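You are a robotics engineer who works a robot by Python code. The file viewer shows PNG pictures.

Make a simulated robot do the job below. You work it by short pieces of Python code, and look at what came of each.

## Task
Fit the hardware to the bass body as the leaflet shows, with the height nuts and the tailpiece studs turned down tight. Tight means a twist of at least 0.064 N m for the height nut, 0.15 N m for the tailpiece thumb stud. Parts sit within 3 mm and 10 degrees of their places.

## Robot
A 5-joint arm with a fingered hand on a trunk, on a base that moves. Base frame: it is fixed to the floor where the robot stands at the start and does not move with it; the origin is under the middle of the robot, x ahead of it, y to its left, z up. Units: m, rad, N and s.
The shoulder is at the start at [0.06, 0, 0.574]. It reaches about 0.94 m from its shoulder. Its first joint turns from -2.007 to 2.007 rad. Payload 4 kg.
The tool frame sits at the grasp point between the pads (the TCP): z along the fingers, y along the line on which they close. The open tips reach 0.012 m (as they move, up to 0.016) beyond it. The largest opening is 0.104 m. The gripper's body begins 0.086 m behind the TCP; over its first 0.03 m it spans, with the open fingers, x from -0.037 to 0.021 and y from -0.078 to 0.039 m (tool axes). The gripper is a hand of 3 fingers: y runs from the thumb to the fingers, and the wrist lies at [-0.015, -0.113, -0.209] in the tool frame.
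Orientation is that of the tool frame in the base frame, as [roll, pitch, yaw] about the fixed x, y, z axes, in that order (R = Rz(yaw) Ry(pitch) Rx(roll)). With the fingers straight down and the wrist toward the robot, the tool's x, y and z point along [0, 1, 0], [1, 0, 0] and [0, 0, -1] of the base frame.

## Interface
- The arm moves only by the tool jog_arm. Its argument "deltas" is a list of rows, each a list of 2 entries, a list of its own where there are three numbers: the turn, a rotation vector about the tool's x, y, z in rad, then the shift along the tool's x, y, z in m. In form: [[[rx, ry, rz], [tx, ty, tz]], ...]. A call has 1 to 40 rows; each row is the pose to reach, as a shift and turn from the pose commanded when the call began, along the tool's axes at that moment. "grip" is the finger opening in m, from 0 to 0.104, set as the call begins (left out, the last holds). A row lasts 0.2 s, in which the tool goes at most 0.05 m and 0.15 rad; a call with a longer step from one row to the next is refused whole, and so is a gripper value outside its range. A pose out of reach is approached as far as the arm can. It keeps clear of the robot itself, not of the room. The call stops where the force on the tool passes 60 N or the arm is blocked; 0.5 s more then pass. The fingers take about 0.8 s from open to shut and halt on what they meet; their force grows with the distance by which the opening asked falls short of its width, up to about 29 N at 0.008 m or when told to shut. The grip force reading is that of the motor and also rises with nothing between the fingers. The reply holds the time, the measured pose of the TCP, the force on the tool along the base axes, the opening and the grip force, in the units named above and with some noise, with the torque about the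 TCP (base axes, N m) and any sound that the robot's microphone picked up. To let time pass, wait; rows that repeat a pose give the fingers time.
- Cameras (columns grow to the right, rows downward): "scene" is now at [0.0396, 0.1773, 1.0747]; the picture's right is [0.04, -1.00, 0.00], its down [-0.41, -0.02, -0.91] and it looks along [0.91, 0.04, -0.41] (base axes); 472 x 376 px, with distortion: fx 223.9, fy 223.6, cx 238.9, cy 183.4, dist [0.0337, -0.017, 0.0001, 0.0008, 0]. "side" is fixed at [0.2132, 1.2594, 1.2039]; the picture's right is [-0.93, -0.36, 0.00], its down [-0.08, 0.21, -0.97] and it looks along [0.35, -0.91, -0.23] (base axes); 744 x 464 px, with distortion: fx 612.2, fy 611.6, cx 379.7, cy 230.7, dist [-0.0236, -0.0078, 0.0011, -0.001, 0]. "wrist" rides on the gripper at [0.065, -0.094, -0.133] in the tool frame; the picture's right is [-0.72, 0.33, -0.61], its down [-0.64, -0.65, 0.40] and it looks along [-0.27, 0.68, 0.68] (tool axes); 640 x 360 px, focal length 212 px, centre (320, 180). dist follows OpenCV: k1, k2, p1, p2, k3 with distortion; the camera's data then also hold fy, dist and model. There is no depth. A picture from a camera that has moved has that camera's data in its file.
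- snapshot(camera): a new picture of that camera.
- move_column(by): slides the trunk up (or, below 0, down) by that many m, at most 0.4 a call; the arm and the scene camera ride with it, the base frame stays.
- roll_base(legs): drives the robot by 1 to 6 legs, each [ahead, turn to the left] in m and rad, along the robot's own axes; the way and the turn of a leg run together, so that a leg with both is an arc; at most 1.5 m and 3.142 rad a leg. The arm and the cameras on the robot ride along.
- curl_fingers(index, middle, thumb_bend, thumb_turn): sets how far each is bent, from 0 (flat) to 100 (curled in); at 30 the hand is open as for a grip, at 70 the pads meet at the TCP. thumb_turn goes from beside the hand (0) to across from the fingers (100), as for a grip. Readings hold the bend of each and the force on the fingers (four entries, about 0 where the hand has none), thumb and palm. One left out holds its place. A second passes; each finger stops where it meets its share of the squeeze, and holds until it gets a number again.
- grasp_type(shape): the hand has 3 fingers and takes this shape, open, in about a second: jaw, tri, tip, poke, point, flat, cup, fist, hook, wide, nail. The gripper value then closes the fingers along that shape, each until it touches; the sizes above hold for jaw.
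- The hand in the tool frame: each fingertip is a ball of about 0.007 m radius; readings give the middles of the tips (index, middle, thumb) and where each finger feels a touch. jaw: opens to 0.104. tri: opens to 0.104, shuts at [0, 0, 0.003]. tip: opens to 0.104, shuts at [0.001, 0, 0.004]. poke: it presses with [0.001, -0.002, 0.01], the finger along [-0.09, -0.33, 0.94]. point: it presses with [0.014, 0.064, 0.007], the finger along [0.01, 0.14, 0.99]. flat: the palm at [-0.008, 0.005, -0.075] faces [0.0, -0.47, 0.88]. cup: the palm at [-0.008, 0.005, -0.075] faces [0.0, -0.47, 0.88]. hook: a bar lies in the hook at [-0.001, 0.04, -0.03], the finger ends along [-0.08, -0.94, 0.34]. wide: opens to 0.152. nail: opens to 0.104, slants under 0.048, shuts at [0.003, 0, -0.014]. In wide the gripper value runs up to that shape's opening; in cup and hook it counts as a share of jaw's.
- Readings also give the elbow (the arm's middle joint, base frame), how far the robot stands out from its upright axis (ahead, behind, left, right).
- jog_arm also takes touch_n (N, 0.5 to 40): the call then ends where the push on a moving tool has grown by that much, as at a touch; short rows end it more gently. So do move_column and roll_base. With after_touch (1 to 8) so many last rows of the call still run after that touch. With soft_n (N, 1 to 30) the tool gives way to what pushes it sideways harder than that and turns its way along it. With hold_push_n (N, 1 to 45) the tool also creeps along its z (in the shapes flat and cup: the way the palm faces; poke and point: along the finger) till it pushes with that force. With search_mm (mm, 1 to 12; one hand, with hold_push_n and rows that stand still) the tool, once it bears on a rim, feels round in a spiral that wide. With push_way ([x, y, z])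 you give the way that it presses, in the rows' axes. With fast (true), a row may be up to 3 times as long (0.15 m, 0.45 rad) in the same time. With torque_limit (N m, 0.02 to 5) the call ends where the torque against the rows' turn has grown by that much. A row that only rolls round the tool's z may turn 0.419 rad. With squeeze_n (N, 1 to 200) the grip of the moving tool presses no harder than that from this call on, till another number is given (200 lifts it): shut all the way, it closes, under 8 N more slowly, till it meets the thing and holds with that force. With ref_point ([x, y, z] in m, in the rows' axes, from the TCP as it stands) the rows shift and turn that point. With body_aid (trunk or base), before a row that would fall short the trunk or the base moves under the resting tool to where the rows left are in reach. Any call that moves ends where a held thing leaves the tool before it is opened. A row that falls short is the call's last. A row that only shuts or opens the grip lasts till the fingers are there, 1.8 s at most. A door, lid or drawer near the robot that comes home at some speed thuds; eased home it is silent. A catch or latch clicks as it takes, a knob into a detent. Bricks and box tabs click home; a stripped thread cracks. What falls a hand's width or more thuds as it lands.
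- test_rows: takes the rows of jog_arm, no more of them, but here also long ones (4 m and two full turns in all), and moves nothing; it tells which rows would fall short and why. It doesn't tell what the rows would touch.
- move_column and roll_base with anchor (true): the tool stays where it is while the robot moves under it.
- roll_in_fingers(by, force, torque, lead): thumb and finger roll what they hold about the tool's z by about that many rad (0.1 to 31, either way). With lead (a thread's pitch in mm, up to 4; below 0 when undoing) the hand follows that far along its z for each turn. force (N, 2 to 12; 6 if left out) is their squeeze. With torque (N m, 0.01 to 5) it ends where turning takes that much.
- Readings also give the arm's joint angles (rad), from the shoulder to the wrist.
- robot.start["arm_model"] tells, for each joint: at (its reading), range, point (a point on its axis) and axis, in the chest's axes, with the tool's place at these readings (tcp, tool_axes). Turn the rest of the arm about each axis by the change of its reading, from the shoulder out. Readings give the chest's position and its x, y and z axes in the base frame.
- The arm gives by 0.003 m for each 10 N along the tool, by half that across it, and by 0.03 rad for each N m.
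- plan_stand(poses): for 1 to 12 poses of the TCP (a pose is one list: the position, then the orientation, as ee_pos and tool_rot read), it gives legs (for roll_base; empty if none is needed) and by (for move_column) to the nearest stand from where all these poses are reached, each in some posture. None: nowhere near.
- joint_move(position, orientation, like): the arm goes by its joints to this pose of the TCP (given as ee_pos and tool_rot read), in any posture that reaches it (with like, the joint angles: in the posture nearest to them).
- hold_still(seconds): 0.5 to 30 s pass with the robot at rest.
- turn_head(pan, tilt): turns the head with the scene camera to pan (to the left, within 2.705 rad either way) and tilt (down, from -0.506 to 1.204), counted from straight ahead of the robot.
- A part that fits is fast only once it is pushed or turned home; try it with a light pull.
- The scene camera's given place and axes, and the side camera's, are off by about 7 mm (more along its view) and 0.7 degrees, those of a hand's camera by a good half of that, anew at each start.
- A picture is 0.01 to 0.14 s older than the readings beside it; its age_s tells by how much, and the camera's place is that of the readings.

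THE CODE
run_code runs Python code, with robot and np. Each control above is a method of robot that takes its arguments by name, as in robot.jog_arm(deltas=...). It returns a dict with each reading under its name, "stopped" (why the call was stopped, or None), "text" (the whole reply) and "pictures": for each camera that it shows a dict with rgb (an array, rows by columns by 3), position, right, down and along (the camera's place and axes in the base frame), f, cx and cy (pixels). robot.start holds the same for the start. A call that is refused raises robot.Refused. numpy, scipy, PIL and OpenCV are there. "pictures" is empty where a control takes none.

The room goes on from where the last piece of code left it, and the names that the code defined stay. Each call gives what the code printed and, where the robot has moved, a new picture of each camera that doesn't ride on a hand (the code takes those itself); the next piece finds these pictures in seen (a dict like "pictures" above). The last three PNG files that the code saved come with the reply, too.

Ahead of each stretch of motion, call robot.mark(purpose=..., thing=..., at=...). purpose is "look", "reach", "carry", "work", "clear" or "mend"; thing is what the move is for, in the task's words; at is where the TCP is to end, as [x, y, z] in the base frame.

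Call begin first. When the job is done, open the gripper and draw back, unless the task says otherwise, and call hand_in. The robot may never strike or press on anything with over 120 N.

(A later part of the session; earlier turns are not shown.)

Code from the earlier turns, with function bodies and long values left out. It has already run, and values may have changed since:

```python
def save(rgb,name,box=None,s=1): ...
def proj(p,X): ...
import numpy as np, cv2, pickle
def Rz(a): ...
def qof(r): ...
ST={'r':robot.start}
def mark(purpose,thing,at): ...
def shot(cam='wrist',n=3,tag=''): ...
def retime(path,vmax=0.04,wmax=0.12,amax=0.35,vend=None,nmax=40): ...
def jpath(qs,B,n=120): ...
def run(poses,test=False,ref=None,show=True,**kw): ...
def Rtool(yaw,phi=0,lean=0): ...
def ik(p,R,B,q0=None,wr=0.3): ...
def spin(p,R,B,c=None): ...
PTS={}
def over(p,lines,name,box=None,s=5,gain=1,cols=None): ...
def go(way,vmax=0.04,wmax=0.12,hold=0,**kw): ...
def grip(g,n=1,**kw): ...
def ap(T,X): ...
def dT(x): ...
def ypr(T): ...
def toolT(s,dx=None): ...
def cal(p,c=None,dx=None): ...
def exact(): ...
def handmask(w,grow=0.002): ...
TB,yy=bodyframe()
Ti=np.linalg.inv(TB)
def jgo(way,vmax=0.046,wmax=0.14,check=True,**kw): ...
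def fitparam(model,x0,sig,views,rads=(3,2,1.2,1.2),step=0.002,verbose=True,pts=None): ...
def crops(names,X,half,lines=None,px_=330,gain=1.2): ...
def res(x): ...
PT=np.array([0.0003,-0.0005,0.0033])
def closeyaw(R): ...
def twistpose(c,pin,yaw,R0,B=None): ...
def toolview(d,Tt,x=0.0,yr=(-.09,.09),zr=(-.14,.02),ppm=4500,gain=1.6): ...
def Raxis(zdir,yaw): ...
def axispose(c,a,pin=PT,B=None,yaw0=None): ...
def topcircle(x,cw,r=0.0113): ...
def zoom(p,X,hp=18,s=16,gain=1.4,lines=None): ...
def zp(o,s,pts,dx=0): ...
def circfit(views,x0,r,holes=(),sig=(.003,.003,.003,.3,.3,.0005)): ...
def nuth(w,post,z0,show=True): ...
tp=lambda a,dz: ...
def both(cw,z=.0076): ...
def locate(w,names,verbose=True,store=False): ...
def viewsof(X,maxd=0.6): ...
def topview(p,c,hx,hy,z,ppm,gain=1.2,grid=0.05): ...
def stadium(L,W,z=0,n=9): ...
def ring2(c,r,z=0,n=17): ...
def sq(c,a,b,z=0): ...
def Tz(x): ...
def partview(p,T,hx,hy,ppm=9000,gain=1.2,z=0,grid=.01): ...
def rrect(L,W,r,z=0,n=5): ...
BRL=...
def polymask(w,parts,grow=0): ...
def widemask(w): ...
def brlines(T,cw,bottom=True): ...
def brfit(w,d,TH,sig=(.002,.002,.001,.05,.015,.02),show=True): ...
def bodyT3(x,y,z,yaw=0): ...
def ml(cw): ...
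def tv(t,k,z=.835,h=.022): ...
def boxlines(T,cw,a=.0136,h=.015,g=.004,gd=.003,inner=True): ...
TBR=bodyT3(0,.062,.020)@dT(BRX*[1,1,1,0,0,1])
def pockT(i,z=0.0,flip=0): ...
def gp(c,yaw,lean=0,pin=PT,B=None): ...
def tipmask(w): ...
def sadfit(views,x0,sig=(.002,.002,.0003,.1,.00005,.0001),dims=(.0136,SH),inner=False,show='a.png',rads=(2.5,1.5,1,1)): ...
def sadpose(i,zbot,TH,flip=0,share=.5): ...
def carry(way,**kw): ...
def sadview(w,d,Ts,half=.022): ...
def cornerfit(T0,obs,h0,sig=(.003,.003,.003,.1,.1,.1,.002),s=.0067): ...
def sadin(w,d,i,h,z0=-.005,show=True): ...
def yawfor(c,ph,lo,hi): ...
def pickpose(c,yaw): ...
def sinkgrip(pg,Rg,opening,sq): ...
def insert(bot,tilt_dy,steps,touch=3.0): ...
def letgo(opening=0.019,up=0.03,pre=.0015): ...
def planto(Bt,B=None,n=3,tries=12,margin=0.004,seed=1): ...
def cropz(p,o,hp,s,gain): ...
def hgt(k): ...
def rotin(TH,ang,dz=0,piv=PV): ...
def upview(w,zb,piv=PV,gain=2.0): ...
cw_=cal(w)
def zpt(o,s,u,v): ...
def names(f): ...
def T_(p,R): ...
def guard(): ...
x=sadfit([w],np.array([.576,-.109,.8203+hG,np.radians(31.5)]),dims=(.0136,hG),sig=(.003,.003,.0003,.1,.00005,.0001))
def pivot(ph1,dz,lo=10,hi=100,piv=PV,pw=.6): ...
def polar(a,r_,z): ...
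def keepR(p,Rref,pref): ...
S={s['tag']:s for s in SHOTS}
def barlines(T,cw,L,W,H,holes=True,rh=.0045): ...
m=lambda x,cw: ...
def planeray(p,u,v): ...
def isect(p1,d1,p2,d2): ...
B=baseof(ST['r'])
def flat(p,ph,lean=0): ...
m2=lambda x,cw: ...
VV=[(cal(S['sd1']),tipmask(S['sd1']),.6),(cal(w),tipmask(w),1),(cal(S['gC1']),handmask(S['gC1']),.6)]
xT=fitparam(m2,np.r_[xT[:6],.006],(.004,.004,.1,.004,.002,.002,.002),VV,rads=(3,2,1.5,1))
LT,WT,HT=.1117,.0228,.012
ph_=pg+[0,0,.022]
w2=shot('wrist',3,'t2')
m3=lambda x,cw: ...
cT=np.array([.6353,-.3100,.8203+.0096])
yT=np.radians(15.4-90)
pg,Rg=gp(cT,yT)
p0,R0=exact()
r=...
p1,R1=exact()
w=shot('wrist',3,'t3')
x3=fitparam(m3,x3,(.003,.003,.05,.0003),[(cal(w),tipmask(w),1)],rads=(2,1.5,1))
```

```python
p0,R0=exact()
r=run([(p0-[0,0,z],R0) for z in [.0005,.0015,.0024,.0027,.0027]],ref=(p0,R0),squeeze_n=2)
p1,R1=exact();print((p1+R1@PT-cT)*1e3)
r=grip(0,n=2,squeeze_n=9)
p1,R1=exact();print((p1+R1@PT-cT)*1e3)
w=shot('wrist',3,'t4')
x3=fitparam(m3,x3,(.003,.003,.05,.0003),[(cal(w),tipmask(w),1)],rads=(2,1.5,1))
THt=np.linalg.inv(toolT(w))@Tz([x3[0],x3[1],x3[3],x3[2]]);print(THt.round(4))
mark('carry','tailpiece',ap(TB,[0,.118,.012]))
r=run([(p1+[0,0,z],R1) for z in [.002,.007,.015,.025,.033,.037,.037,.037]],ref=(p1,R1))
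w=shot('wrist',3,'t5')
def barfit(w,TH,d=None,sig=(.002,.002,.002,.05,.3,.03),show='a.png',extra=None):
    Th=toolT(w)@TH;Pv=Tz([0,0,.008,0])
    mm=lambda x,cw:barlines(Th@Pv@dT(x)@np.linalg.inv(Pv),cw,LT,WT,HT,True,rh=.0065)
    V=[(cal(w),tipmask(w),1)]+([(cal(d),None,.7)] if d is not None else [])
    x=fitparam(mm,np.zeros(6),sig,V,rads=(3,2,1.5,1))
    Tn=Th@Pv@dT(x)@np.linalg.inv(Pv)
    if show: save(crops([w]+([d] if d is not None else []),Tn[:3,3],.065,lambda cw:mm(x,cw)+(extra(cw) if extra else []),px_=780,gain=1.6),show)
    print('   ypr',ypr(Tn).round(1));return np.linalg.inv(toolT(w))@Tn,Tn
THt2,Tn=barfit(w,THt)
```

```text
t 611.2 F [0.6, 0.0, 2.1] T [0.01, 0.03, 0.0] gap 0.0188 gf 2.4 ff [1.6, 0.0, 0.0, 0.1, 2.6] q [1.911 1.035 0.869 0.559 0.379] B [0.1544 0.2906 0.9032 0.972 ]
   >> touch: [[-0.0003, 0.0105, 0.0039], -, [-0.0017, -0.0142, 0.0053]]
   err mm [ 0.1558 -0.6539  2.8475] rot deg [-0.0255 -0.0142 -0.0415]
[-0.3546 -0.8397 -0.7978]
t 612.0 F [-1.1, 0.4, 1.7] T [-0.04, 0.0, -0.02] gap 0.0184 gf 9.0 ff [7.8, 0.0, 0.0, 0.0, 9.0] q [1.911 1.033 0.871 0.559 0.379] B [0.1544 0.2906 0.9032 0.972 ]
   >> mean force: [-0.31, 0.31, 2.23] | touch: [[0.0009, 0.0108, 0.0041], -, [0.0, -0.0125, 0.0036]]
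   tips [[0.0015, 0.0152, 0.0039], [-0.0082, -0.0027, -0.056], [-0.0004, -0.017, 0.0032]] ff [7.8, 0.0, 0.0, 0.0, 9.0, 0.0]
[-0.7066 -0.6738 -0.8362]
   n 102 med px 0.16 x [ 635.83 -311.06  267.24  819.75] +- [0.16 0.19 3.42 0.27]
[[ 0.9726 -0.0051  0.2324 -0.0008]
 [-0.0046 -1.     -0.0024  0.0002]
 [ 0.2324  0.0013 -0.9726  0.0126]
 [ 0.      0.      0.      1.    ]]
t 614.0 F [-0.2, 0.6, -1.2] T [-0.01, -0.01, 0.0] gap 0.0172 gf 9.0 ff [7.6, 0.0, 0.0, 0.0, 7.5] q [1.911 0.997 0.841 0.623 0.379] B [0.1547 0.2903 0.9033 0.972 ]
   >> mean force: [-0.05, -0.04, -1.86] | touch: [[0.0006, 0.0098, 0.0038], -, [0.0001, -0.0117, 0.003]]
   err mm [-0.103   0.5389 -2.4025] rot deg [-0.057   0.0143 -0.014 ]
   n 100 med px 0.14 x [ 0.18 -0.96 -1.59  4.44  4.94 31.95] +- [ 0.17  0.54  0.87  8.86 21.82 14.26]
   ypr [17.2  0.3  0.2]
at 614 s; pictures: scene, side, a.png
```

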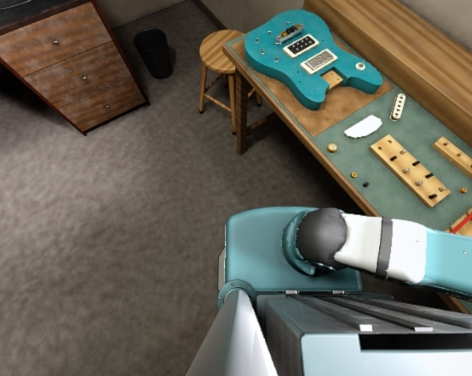

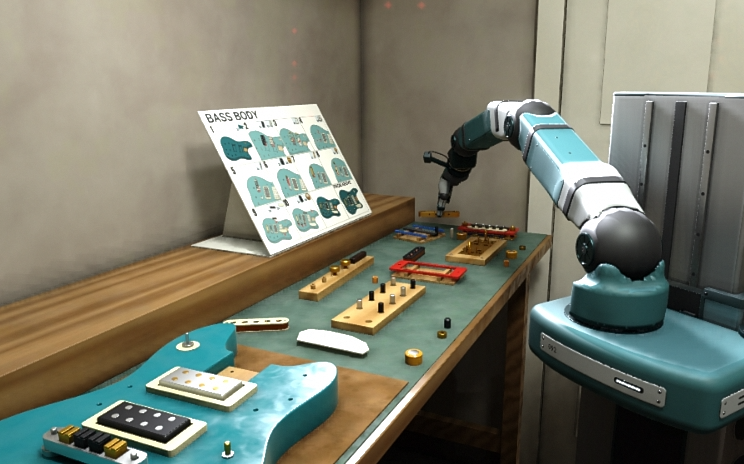

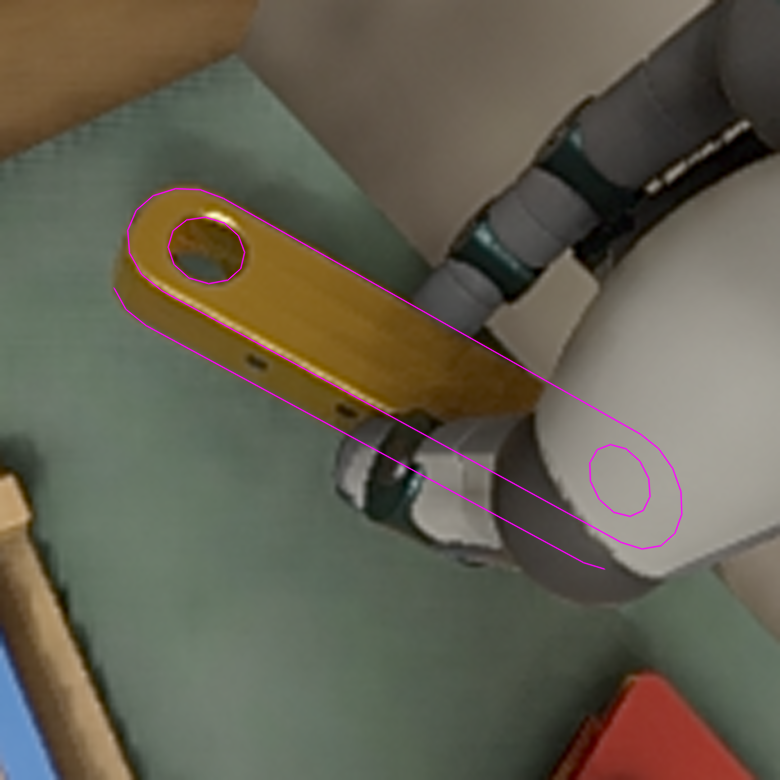

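```python
THt=(THt+THt2)/2;u_,_,v_=np.linalg.svd(THt[:3,:3]);THt[:3,:3]=u_@v_
save(partview(cal(S['lC']),TB@Tz([0,.12,0,0]),.14,.07,ppm=4000),'a.png')
p1,R1=exact()
yb=closeyaw(TB[:3,:3]);print(np.degrees(yb))
cH=ap(TB,[-.020,.138,.0437+.014]);ph_,Rh_,phH=twistpose(cH,PT,yb,Rtool(yb));print(np.degrees(phH))
Tq=T_(ph_,Rh_)@THt;print(ypr(Ti@Tq),[(ap(Ti@Tq,[s*LT/2,0,0])*1e3).round(1) for s in(-1,1)])
way=[flat(polar(-50,.70,.905),13),flat(polar(-30,.56,.925),13),flat(polar(0,.50,.94),11),flat(polar(32,.58,.965),-8),flat(ap(TB,[-.025,.10,.10]),-27),(ph_,Rh_)]
qs=[qof(ST['r'])]+[ik(*spin(p,R,B)[:2],B)[0] for p,R in way]
pp=jpath(qs,B)
for p,R in pp[::7]+[pp[-1]]:
    Tq=T_(p,R)@THt;print(p.round(3),[ap(Tq,[s*LT/2,0,0]).round(3) for s in(-1,1)])
```

```text
87.17233569073021
-26.343836576251075
[-178.4611   39.9128    0.9729] [array([ 28.4, 140.3,  85. ]), array([-57.3, 138. ,  13.4])]
[ 0.633 -0.311  0.867] [array([ 0.582, -0.327,  0.854]), array([ 0.689, -0.295,  0.854])]
[ 0.631 -0.28   0.885] [array([ 0.58 , -0.297,  0.872]), array([ 0.686, -0.263,  0.871])]
[ 0.636 -0.235  0.899] [array([ 0.586, -0.254,  0.887]), array([ 0.691, -0.216,  0.886])]
[ 0.643 -0.182  0.911] [array([ 0.594, -0.204,  0.899]), array([ 0.696, -0.16 ,  0.898])]
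[ 0.652 -0.113  0.919] [array([ 0.605, -0.139,  0.906]), array([ 0.704, -0.087,  0.905])]
[ 0.664 -0.032  0.923] [array([ 0.62 , -0.062,  0.91 ]), array([ 0.712, -0.   ,  0.909])]
[0.676 0.054 0.928] [array([0.636, 0.018, 0.915]), array([0.72 , 0.092, 0.914])]
[0.691 0.164 0.937] [array([0.659, 0.121, 0.924]), array([0.727, 0.21 , 0.922])]
[0.694 0.29  0.943] [array([0.674, 0.239, 0.932]), array([0.716, 0.343, 0.928])]
[0.691 0.384 0.943] [array([0.683, 0.33 , 0.934]), array([0.7  , 0.44 , 0.926])]
[0.69  0.464 0.948] [array([0.697, 0.41 , 0.942]), array([0.685, 0.52 , 0.926])]
[0.69  0.542 0.956] [array([0.712, 0.491, 0.956]), array([0.67 , 0.591, 0.929])]
[0.687 0.618 0.965] [array([0.721, 0.576, 0.971]), array([0.656, 0.658, 0.933])]
[0.675 0.698 0.974] [array([0.718, 0.665, 0.984]), array([0.638, 0.727, 0.937])]
[0.651 0.783 0.98 ] [array([0.7  , 0.764, 0.997]), array([0.612, 0.8  , 0.938])]
[0.623 0.862 0.98 ] [array([0.674, 0.855, 1.002]), array([0.586, 0.869, 0.934])]
[0.61  0.923 0.969] [array([0.659, 0.921, 0.994]), array([0.574, 0.924, 0.921])]
[0.617 0.964 0.925] [array([0.666, 0.963, 0.949]), array([0.58 , 0.965, 0.878])]
[0.617 0.964 0.925] [array([0.666, 0.963, 0.949]), array([0.58 , 0.965, 0.878])]
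at 614 s; pictures: a.png
```

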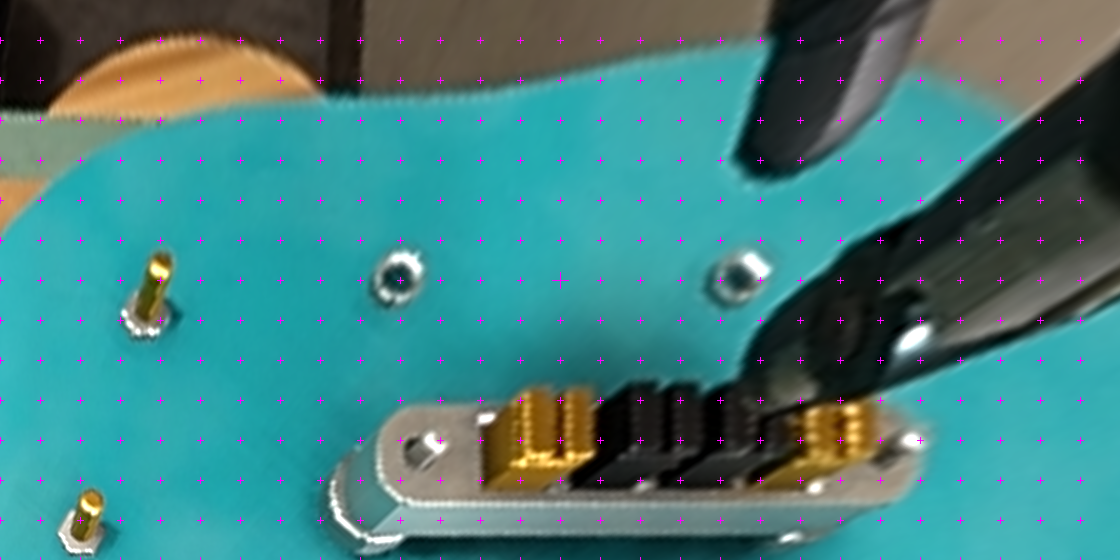

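```python
mark('carry','tailpiece',ph_)
r=jgo(way,vmax=.042)
w=shot('wrist',3,'t6');d=shot('side',3,'t6d')
def bush(cw):
    a=np.linspace(0,2*np.pi,19);return [ap(TB,np.c_[s*.042+.006*np.cos(a),.118+.006*np.sin(a),.0025+0*a]) for s in(-1,1)]
THt3,Tn=barfit(w,THt,extra=bush);print(ypr(Ti@Tn),[(ap(Ti@Tn,[s*LT/2,0,0])*1e3).round(1) for s in(-1,1)])
save(w['rgb'],'b.png',s=2)
```

```text
path clear 0.011 min z 0.867
t 621.6 F [0.1, -1.0, -1.9] T [-0.01, -0.01, 0.01] gap 0.0172 gf 8.8 ff [7.3, 0.1, 0.0, 0.1, 7.2] q [-0.093  0.785  1.087  0.497 -0.689] B [0.1545 0.2907 0.9033 0.972 ]
   >> touch: [[0.0007, 0.0101, 0.0046], -, [0.0004, -0.0118, 0.0033]]
   at [0.6113 0.9648 0.9218] err mm [-5.2466  0.9819 -3.2727] deg [-0.0627 -0.0763  0.3786]
Traceback (most recent call last):
  File "code229", line 6, in <module>
    THt3,Tn=barfit(w,THt,extra=bush);print(ypr(Ti@Tn),[(ap(Ti@Tn,[s*LT/2,0,0])*1e3).round(1) for s in(-1,1)])
            ~~~~~~^^^^^^^^^^^^^^^^^^
  File "code227", line 16, in barfit
    x=fitparam(mm,np.zeros(6),sig,V,rads=(3,2,1.5,1))
ValueError: matmul: Input operand 1 has a mismatch in its core dimension 0, with gufunc signature (n?,k),(k,m?)->(n?,m?) (size 4 is different from 3)
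at 622 s; pictures: scene, side
```

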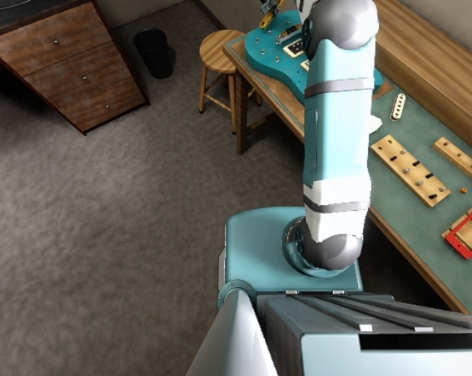

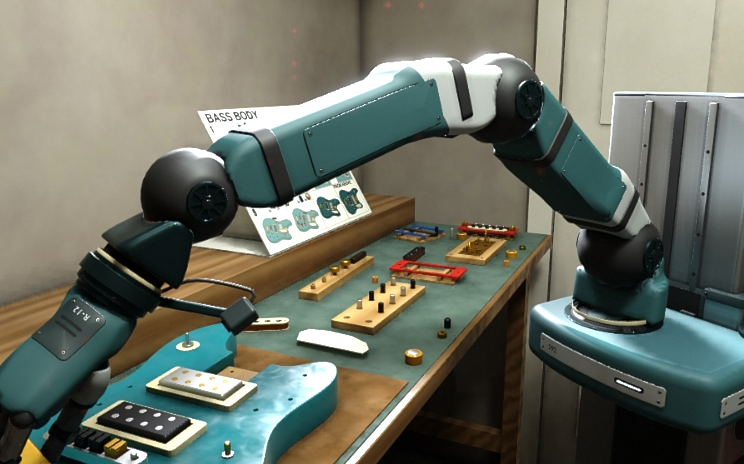

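```python
def barloc(T,cw,holes=True,rh=.0065): return [ap(np.linalg.inv(T),l) for l in barlines(T,cw,LT,WT,HT,holes,rh)]
def barfit(w,TH,d=None,sig=(.002,.001,.001,.03,.3,.03),show='a.png',extra=None,rads=(3,2,1.5,1)):
    Th=toolT(w)@TH;Pv=Tz([0,0,.008,0]);cache={}
    def mm(x,cw):
        k=tuple(np.round(cw,3))
        if k not in cache: cache[k]=barloc(Th,cw)
        return [ap(Th@Pv@dT(x)@np.linalg.inv(Pv),l) for l in cache[k]]
    V=[(cal(w),tipmask(w),1)]+([(cal(d),None,.7)] if d is not None else [])
    x=fitparam(mm,np.zeros(6),sig,V,rads=rads)
    Tn=Th@Pv@dT(x)@np.linalg.inv(Pv)
    if show: save(crops([w]+([d] if d is not None else []),Tn[:3,3],.065,lambda cw:mm(x,cw)+(extra(cw) if extra else []),px_=1000,gain=1.6),show)
    Tb=Ti@Tn;print('   in body ypr',ypr(Tb).round(1),'holes',[(ap(Tb,[s*.042,0,0])*1e3).round(1) for s in(-1,1)],'ends',[(ap(Tb,[s*LT/2,0,0])*1e3).round(1) for s in(-1,1)])
    return np.linalg.inv(toolT(w))@Tn,Tn
THt3,Tn=barfit(w,THt,extra=bush,rads=(5,4,3,2,1))
save(w['rgb'],'b.png',s=2)
```

```text
n 98 med px 0.15 x [  0.7   -0.04  -0.89  41.66 -27.6   -2.52] +- [ 0.16  0.43  0.65  8.5  18.25 12.82]
   in body ypr [-178.3   38.4    3.3] holes [array([ 13.1, 140.6,  70.8]), array([-52.7, 138.6,  18.6])] ends [array([ 23.9, 140.9,  79.4]), array([-63.6, 138.3,  10. ])]
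at 622 s; pictures: a.png, b.png
```

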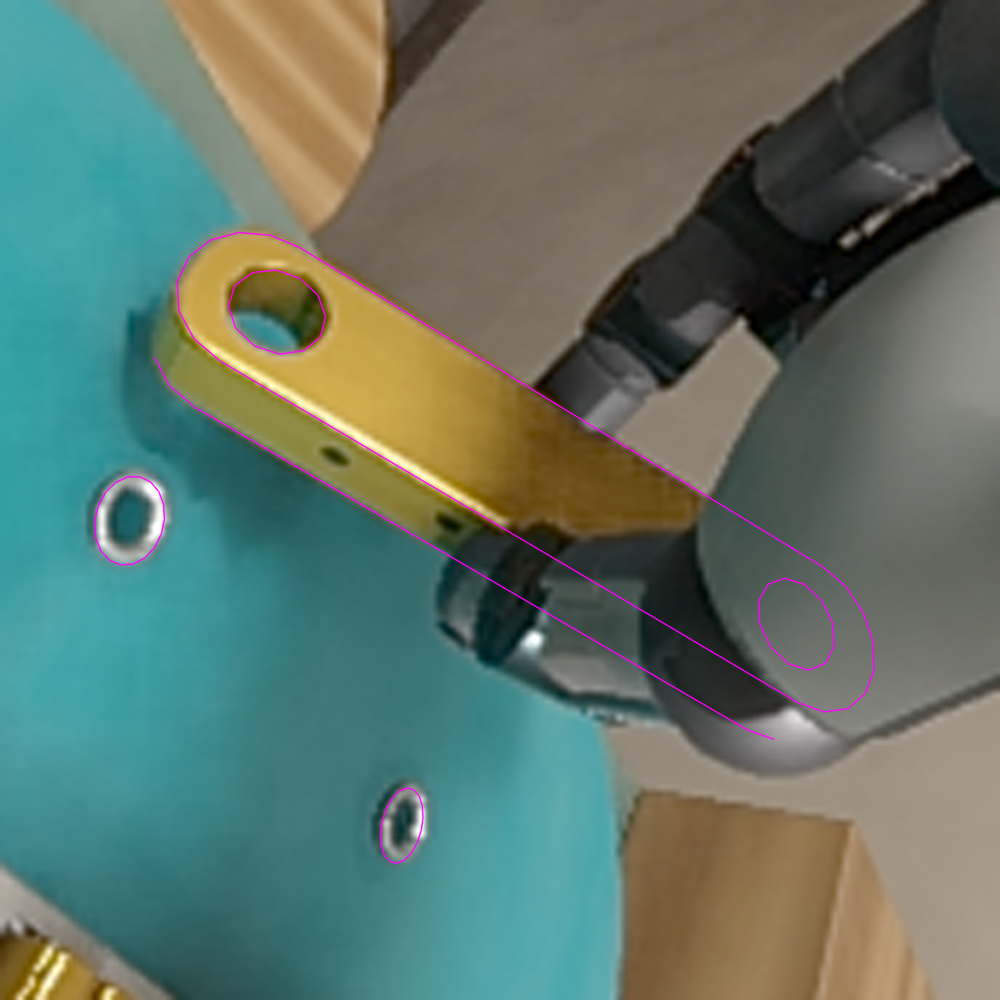

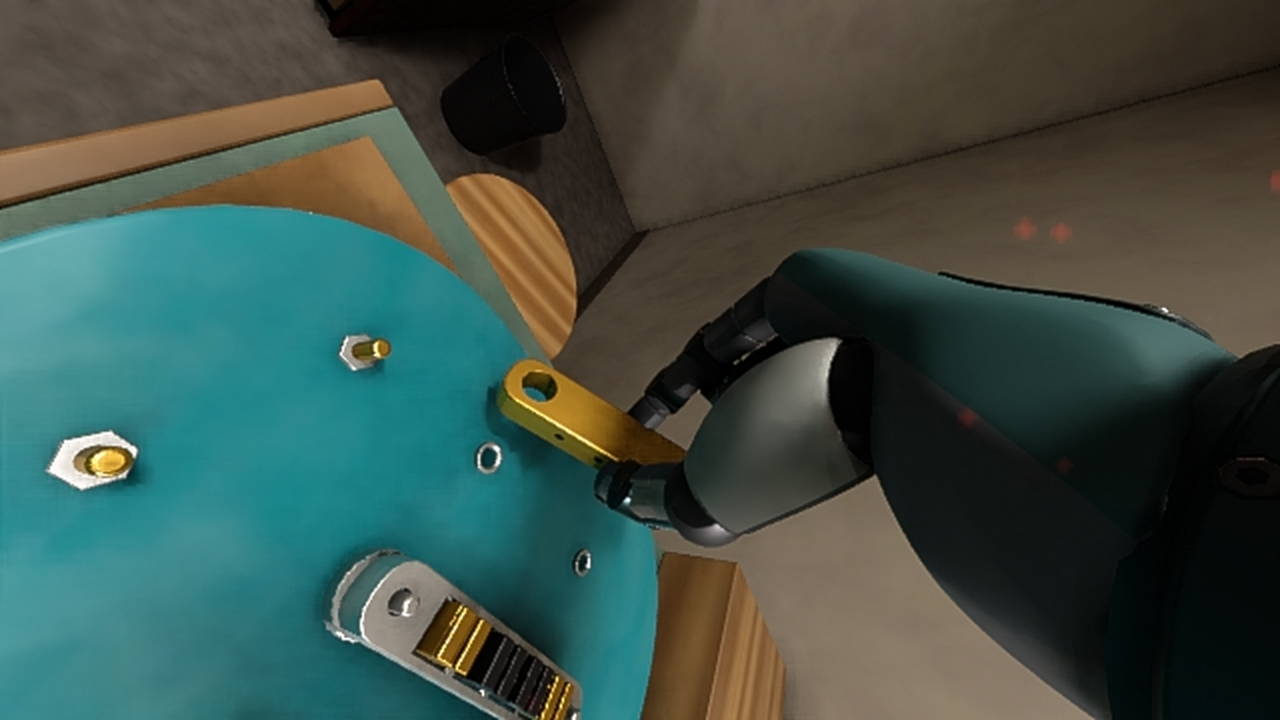

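```python
THt=THt3
p0,R0=exact();Tb=Ti@T_(p0,R0)@THt
PB=np.array([.0005,-.0007,.0037])
loc=ap(np.linalg.inv(THt),PB);print('pinch in bar',loc*1e3)
ax_=LT/2-loc[0];hh=loc[2];th0=np.radians(ypr(Tb)[1])
cF=ap(TB,[0,.118,hh]);phF=twistpose(cF,PB,yb,Rtool(yb))[2]
hx=-LT/2
def arcpt(th): return ap(TB,[hx+ax_*np.cos(th)-hh*np.sin(th),.138,ax_*np.sin(th)+hh*np.cos(th)])
c0=p0+R0@PB
cs=[c0+(arcpt(th0)-c0)*[min(1,1.4*k),min(1,1.4*k),k] for k in np.linspace(0,1,12)[:-1]]+[arcpt(t_) for t_ in np.linspace(th0,0,50)]
yE=yawfor(cs[-1],phF,1.2,1.8);y0=closeyaw(R0);print(np.degrees([y0,yE,phF]))
path=[twistpose(c,PB,y0+(yE-y0)*k,Rtool(y0))[:2] for c,k in zip(cs,np.linspace(0,1,len(cs)))]
poses=retime(path,vmax=.006,wmax=.1);print(len(poses))
mark('carry','tailpiece',poses[-1][0])
r=run(poses,ref=(p0,R0),touch_n=6,squeeze_n=7)
w=shot('wrist',3,'t7')
p1,R1=exact();c1=p1+R1@PB;print(ap(Ti,c1)*1e3)
Tl=Tz([*(c1[:2]),ap(TB,[0,.138,0])[2],closeyaw(R1)+np.pi/2])@Tz([-loc[0],-loc[1],0,0])
THt4,Tn=barfit(w,np.linalg.inv(toolT(w))@Tl,extra=bush,sig=(.002,.002,.0005,.02,.03,.03))
```

```text
pinch in bar [-1.5092  1.5423 10.6284]
[ 87.5568  87.8691 -28.6441]
12
t 624.5 F [0.3, 0.3, 0.4] T [0.01, 0.04, 0.0] gap 0.0188 gf 7.2 ff [6.6, 0.0, 0.1, 0.1, 6.2] q [-0.063  0.855  1.096  0.394 -0.738] B [0.1544 0.2906 0.9033 0.972 ]
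   >> touch: [[-0.0002, 0.0102, 0.0033], -, [0.0002, -0.012, 0.0034]]
   err mm [ 0.4455 -0.8272  0.8   ] rot deg [ 0.0271 -0.0723  0.0506]
[  1.8989 137.2336  11.1659]
   n 104 med px 0.24 x [ -0.14   0.21   0.82  16.78 -28.25 -11.21] +- [ 0.39  0.39  0.35  7.99  9.22 10.64]
   in body ypr [-180.    -1.6    1. ] holes [array([ 42.3, 138.4,  -0.4]), array([-41.7, 138.4,   2. ])] ends [array([ 56.1, 138.4,  -0.7]), array([-55.5, 138.4,   2.4])]
at 625 s; pictures: scene, side, a.png
```

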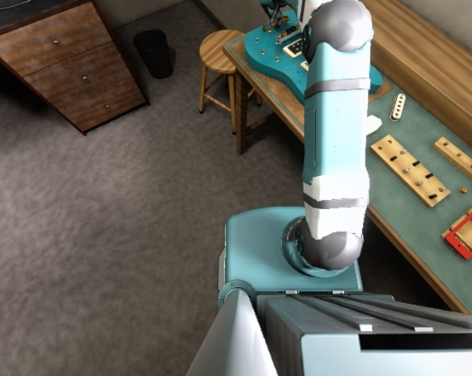

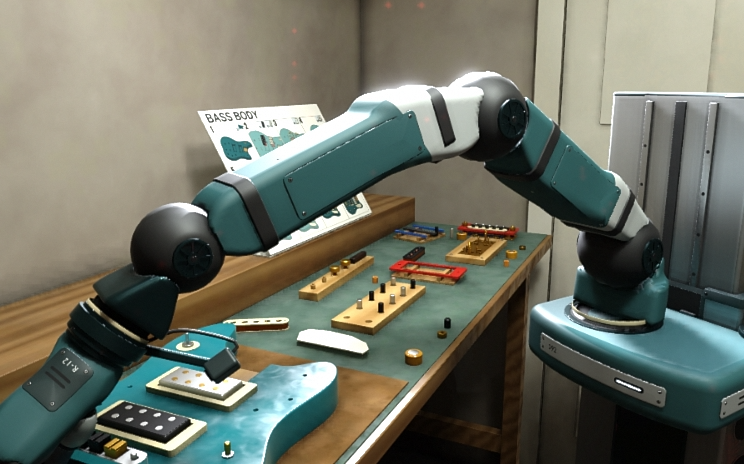

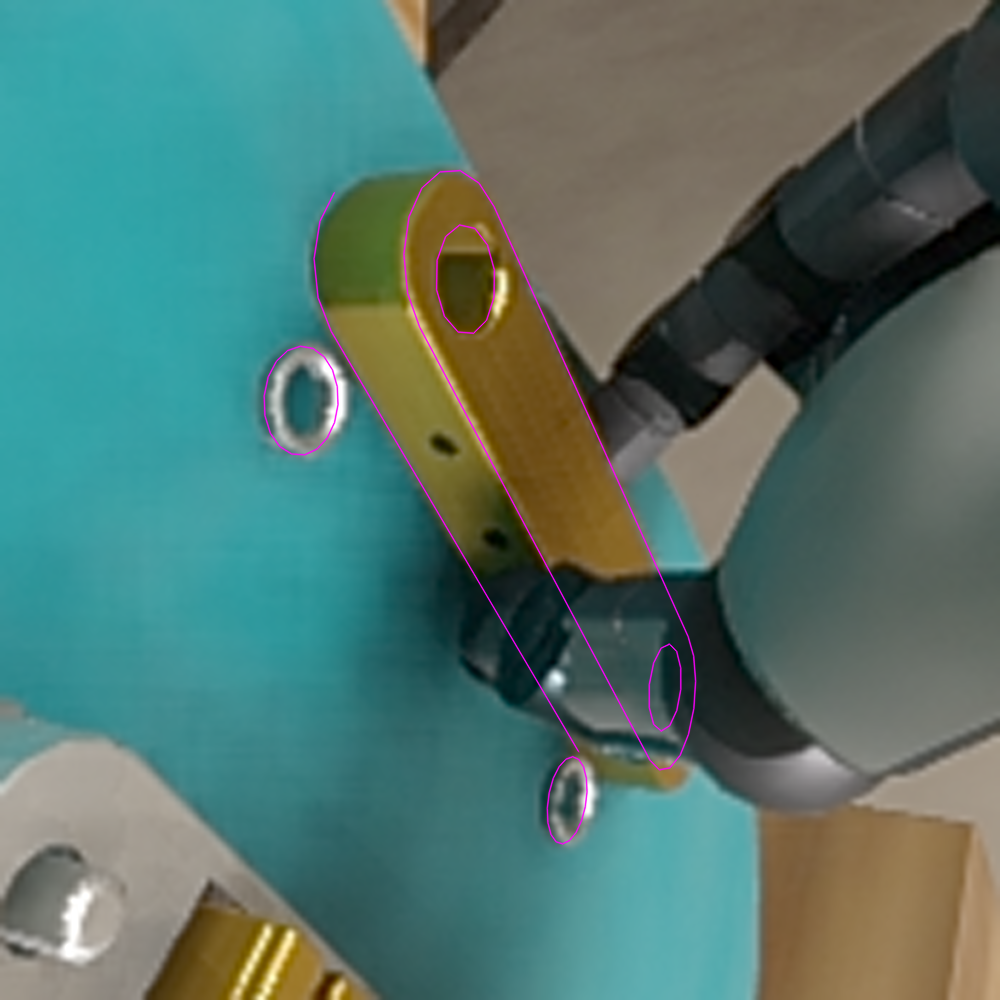

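```python
im,o=zoom(w,ap(TB,[.03,.13,.005]),hp=32,s=16,gain=1.8,lines=lambda cw:barlines(Tn,cw,LT,WT,HT,True,.0065)+bush(cw))
save(np.array(im),'a.png');print(o)
im,o2=zoom(w,ap(TB,[-.04,.13,.005]),hp=32,s=16,gain=1.5,lines=lambda cw:barlines(Tn,cw,LT,WT,HT,True,.0065)+bush(cw))
save(np.array(im),'b.png');print(o2)
locate(w,['bu_n','bu_f'])
```

```text
(285, 219)
(250, 159)
     bu_n [0.7 0.4] 95
     bu_f [1.2 0.2] 55
   located 2 dx [0.43 0.15 0.45] res 0.13
at 625 s; pictures: a.png, b.png
```

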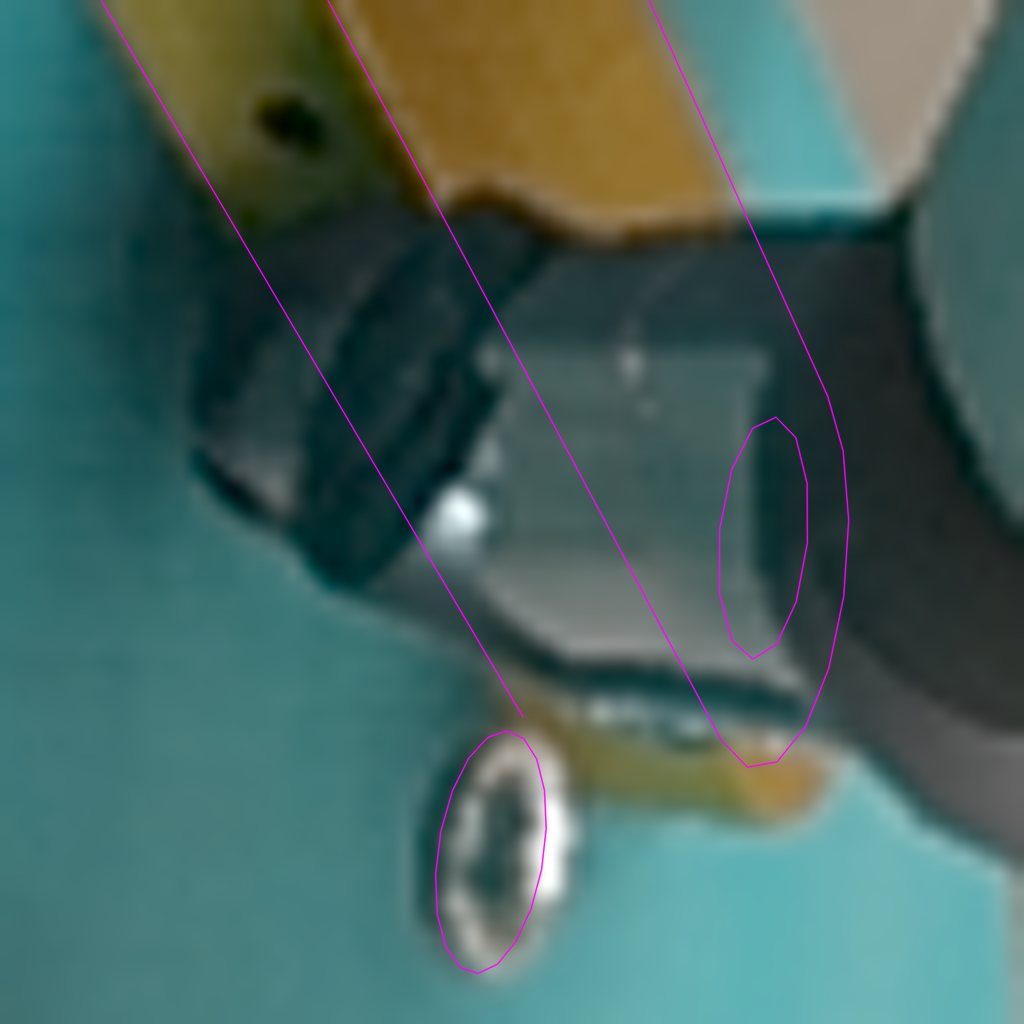

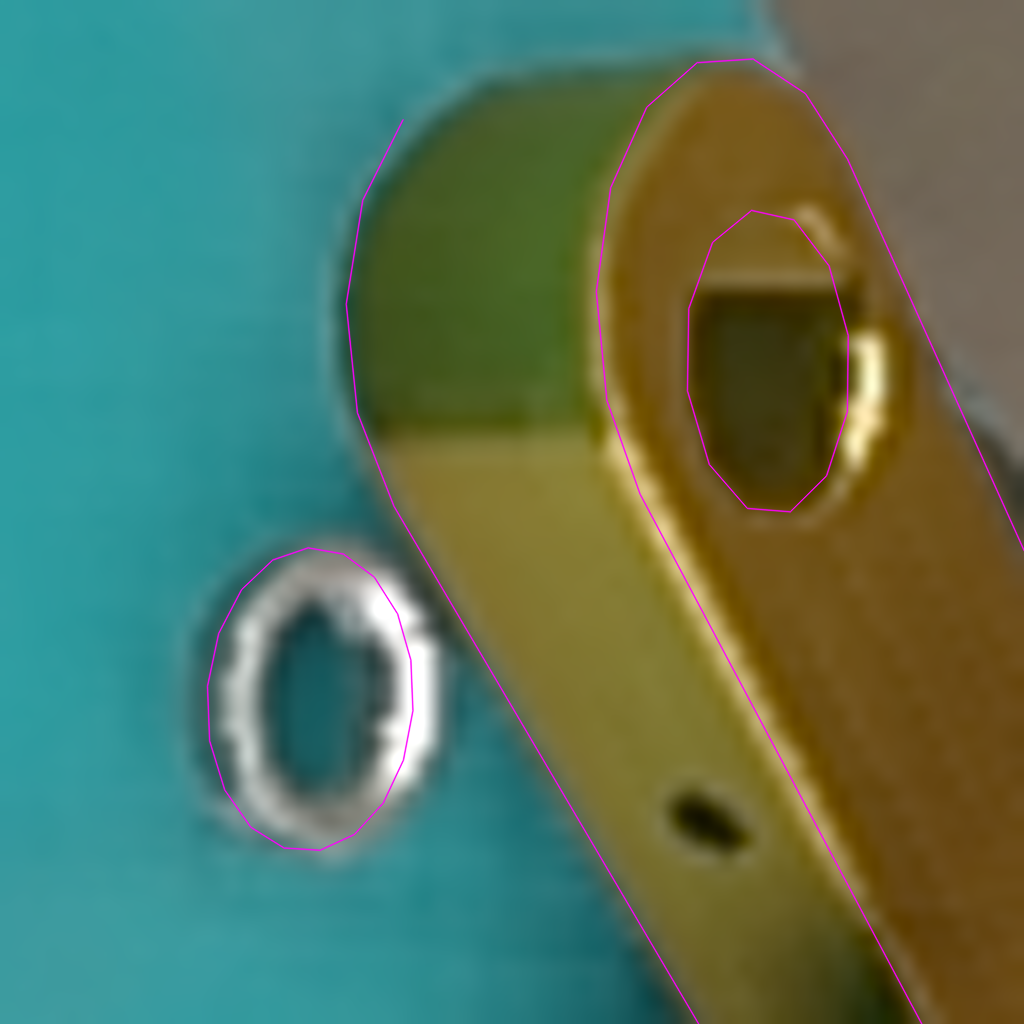

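```python
DXw=np.array([.43,.15,.45])*1e-3
def zmask(o,s,polys,base=None):
    m_=np.zeros((360,640),np.uint8) if base is None else base.copy()
    for P in polys: cv2.fillPoly(m_,[np.round(np.array(zp(o,s,P))).astype(np.int32)],1)
    return m_
mk=zmask(o,16,[[(170,200),(430,170),(600,200),(1024,170),(1024,790),(840,745),(700,745),(560,725),(470,690),(180,470)],[(420,720),(570,720),(585,980),(420,980)]])
cw_=cal(w,dx=DXw)
Tl0=TB@Tz([.003,.137,0,np.pi]);Lc=barloc(Tl0,cw_['position'])
cl=ap(np.linalg.inv(Tl0),cw_['position'])
for s_ in(-1,1):
    cc=np.array([s_*(LT-WT)/2,0]);v_=cl[:2]-cc;D_=np.linalg.norm(v_);a0=np.arctan2(v_[1],v_[0]);da=np.arccos(WT/2/D_)
    for sg in(-1,1):
        n_=np.array([np.cos(a0+sg*da),np.sin(a0+sg*da)])
        if n_[0]*s_>0: Lc.append(np.array([[*(cc+n_*WT/2),.002],[*(cc+n_*WT/2),.010]]))
mm=lambda x,cw:[ap(Tl0@Tz([LT/2,0,0,0])@dT(x)@Tz([-LT/2,0,0,0]),l) for l in Lc]
x=fitparam(mm,np.zeros(6),(.003,.002,.0002,.02,.015,.03),[(cw_,mk,1)],rads=(3,2,1.5,1))
Tn=Tl0@Tz([LT/2,0,0,0])@dT(x)@Tz([-LT/2,0,0,0]);Tb=Ti@Tn
print(ypr(Tb).round(1),'holes',[(ap(Tb,[s*.042,0,0])*1e3).round(1) for s in(-1,1)])
over(cw_,mm(x,None)+bush(None),'a.png',(255,155,355,285),9,1.5)
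```

```text
Traceback (most recent call last):
  File "code233", line 7, in <module>
    cw_=cal(w,dx=DXw)
ValueError: Expected `rot_vec` to have shape (3,) or (N, 3), got (0,)
at 625 s; pictures: none, as the robot has not moved
```

```python
def camfix(w,names_):
    """wrist picture with its place shifted so that the body marks fall where they are seen"""
    best=None
    c0=cal(w);obs=[]
    return c0
cw_=dict(cal(w));print(proj(cw_,np.array([PTS['bu_n'],PTS['bu_f']])))
for sg in(1,-1):
    c2=dict(cw_);c2['position']=np.array(cw_['position'])+sg*DXw;print(sg,proj(c2,np.array([PTS['bu_n'],PTS['bu_f']]))-proj(cw_,np.array([PTS['bu_n'],PTS['bu_f']])))
    c3=cal(w,dx=np.r_[sg*DXw,0,0,0]);print('  dx',proj(c3,np.array([PTS['bu_n'],PTS['bu_f']]))-proj(cw_,np.array([PTS['bu_n'],PTS['bu_f']])))
```

```text
[[269.8469 202.6532]
 [316.0088 271.932 ]]
1 [[-0.9946 -0.2777]
 [-0.704  -0.1533]]
  dx [[-0.0044  0.0109]
 [ 0.0054 -0.0039]]
-1 [[0.9925 0.2772]
 [0.7029 0.1531]]
  dx [[-1.4678 -0.6896]
 [-1.235  -0.7519]]
at 625 s; pictures: none, as the robot has not moved
```

```python
cw_=dict(cal(w));cw_['position']=np.array(cw_['position'])-.7*DXw
Tl0=TB@Tz([.003,.137,0,np.pi]);Lc=barloc(Tl0,cw_['position'])
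def addsil(Lc,T,cw):
    cl=ap(np.linalg.inv(T),cw)
    for s_ in(-1,1):
        cc=np.array([s_*(LT-WT)/2,0]);v_=cl[:2]-cc;D_=np.linalg.norm(v_);a0=np.arctan2(v_[1],v_[0]);da=np.arccos(WT/2/D_)
        for sg in(-1,1):
            n_=np.array([np.cos(a0+sg*da),np.sin(a0+sg*da)])
            if n_[0]*s_>0: Lc.append(np.array([[*(cc+n_*WT/2),.002],[*(cc+n_*WT/2),.010]]))
    return Lc
Lc=addsil(Lc,Tl0,cw_['position'])
mm=lambda x,cw:[ap(Tl0@Tz([LT/2,0,0,0])@dT(x)@Tz([-LT/2,0,0,0]),l) for l in Lc]
x=fitparam(mm,np.zeros(6),(.003,.002,.0002,.02,.015,.03),[(cw_,mk,1)],rads=(3,2,1.5,1),step=.001)
Tn=Tl0@Tz([LT/2,0,0,0])@dT(x)@Tz([-LT/2,0,0,0]);Tb=Ti@Tn
print(ypr(Tb).round(1),'holes',[(ap(Tb,[s*.042,0,0])*1e3).round(1) for s in(-1,1)])
over(cw_,mm(x,None)+bush(None),'a.png',(255,155,355,285),9,1.5)
```

```text
n 252 med px 0.19 x [  1.98  -2.83   0.31  16.24   3.58 -39.14] +- [0.16 0.22 0.17 5.17 1.87 2.16]
[177.8   0.2   0.9] holes [array([ 42.9, 136. ,   0.7]), array([-41. , 139.3,   0.4])]
at 625 s; pictures: a.png
```

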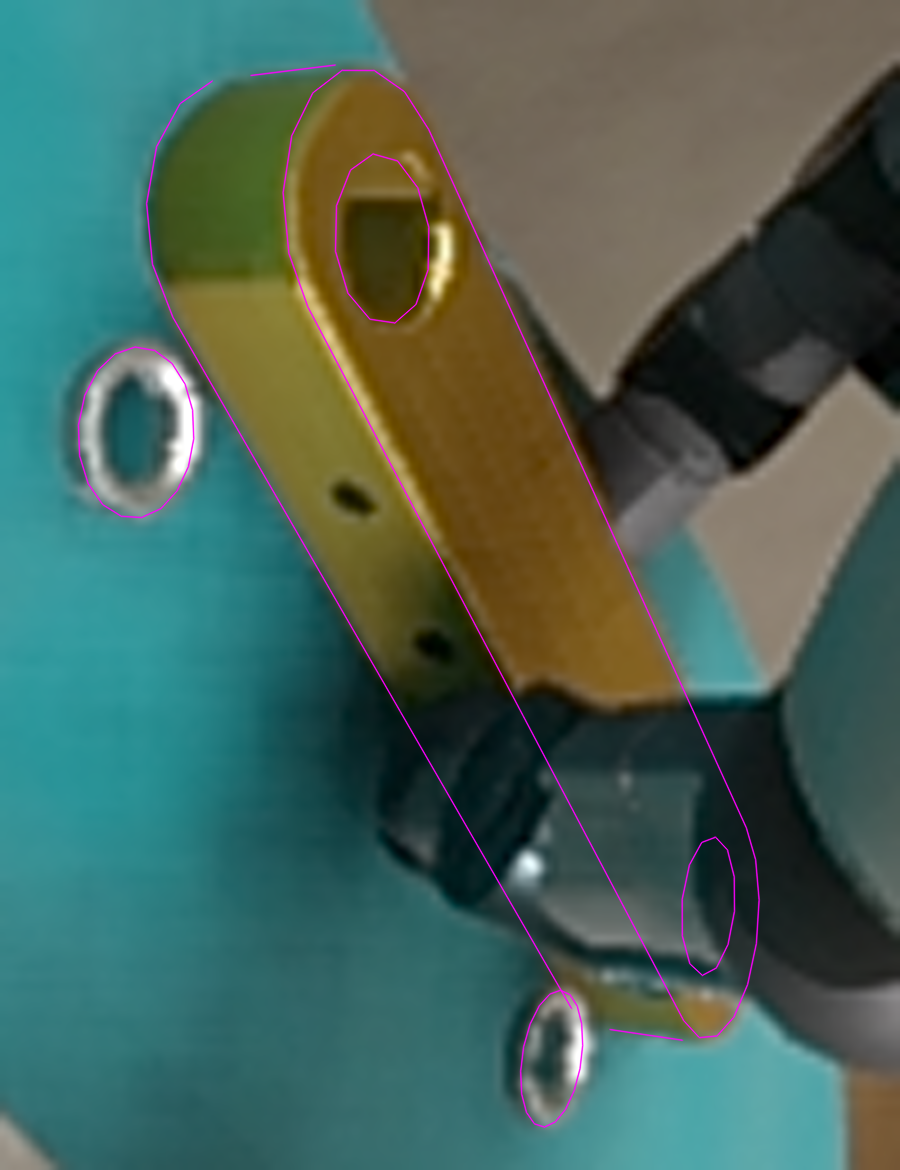

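```python
bn,bf=PTS['bu_n'],PTS['bu_f'];print(ap(Ti,bn)*1e3,ap(Ti,bf)*1e3)
TBAR=Tz([*((bn+bf)[:2]/2),ap(TB,[0,.118,0])[2],np.arctan2(*(bn-bf)[1::-1])])
p0,R0=exact();c0=p0+R0@PB
dyaw=np.arctan2(TBAR[1,0],TBAR[0,0])-np.arctan2(Tn[1,0],Tn[0,0]);print(np.degrees(dyaw))
cE=TBAR[:3,3]+Rz(dyaw)@(c0-Tn[:3,3]);cE[2]=c0[2]+.0065
y0=closeyaw(R0)
ks=[(0,.25),(.05,.65),(.3,.95),(.62,1),(.88,1),(1,1)]
poses=[twistpose(c0+(cE-c0)*[a_,a_,b_],PB,y0+dyaw*a_,R0) for a_,b_ in ks];print(np.degrees(poses[-1][2]))
mark('carry','tailpiece',poses[-1][0]-[0,0,.0065])
THt=np.linalg.inv(T_(p0,R0))@Tn;THt[:3,3]+=R0.T@(.7*DXw)
r=run([p_[:2] for p_ in poses],ref=(p0,R0),squeeze_n=9)
w=shot('wrist',3,'t8')
def barfit2(w,TH,dxw,sig=(.0015,.001,.0005,.02,.02,.02)):
    cw_=dict(cal(w));cw_['position']=np.array(cw_['position'])-dxw
    T0=toolT(w)@TH;T0[:3,3]-=dxw;Lc=addsil(barloc(T0,cw_['position']),T0,cw_['position'])
    mm=lambda x,cw:[ap(T0@dT(x),l) for l in Lc]
    x=fitparam(mm,np.zeros(6),sig,[(cw_,mk,1)],rads=(2,1.5,1,1),step=.001)
    Tn=T0@dT(x);Tb=Ti@Tn
    print(ypr(Tb).round(1),'holes',[(ap(Tb,[s*.042,0,0])*1e3).round(1) for s in(-1,1)])
    over(cw_,mm(x,None)+bush(None)+[ap(TBR,l) for l in BRL[:4]],'a.png',(225,155,365,305),8,1.5);return Tn
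Tn=barfit2(w,THt,.7*DXw)
```

```text
[-42.1758 117.7121   2.773 ] [ 41.5928 117.9311   2.7998]
2.3904602760271767
-3.7139049403730358
t 626.1 F [3.5, 4.5, -2.4] T [0.05, 0.02, -0.15] gap 0.0159 gf 8.6 ff [10.8, 0.0, 0.1, 0.0, 6.8] q [-0.052  0.771  1.239  0.3   -0.808] B [0.1542 0.291  0.9032 0.9727]
   >> touch: [[0.0011, 0.0138, 0.0037], -, [0.0008, -0.0085, 0.0034]]
   err mm [ 1.4387 -0.6259  2.0563] rot deg [-0.0819  0.2871 -0.2712]
   n 106 med px 0.49 x [ -0.68  -1.12  -0.03   1.88 -17.96  -4.96] +- [0.35 0.39 0.3  9.27 4.34 4.65]
[179.6   2.7   0.8] holes [array([ 44.3, 117.9,  10.8]), array([-39.6, 118.5,   6.9])]
at 626 s; pictures: scene, side, a.png
```

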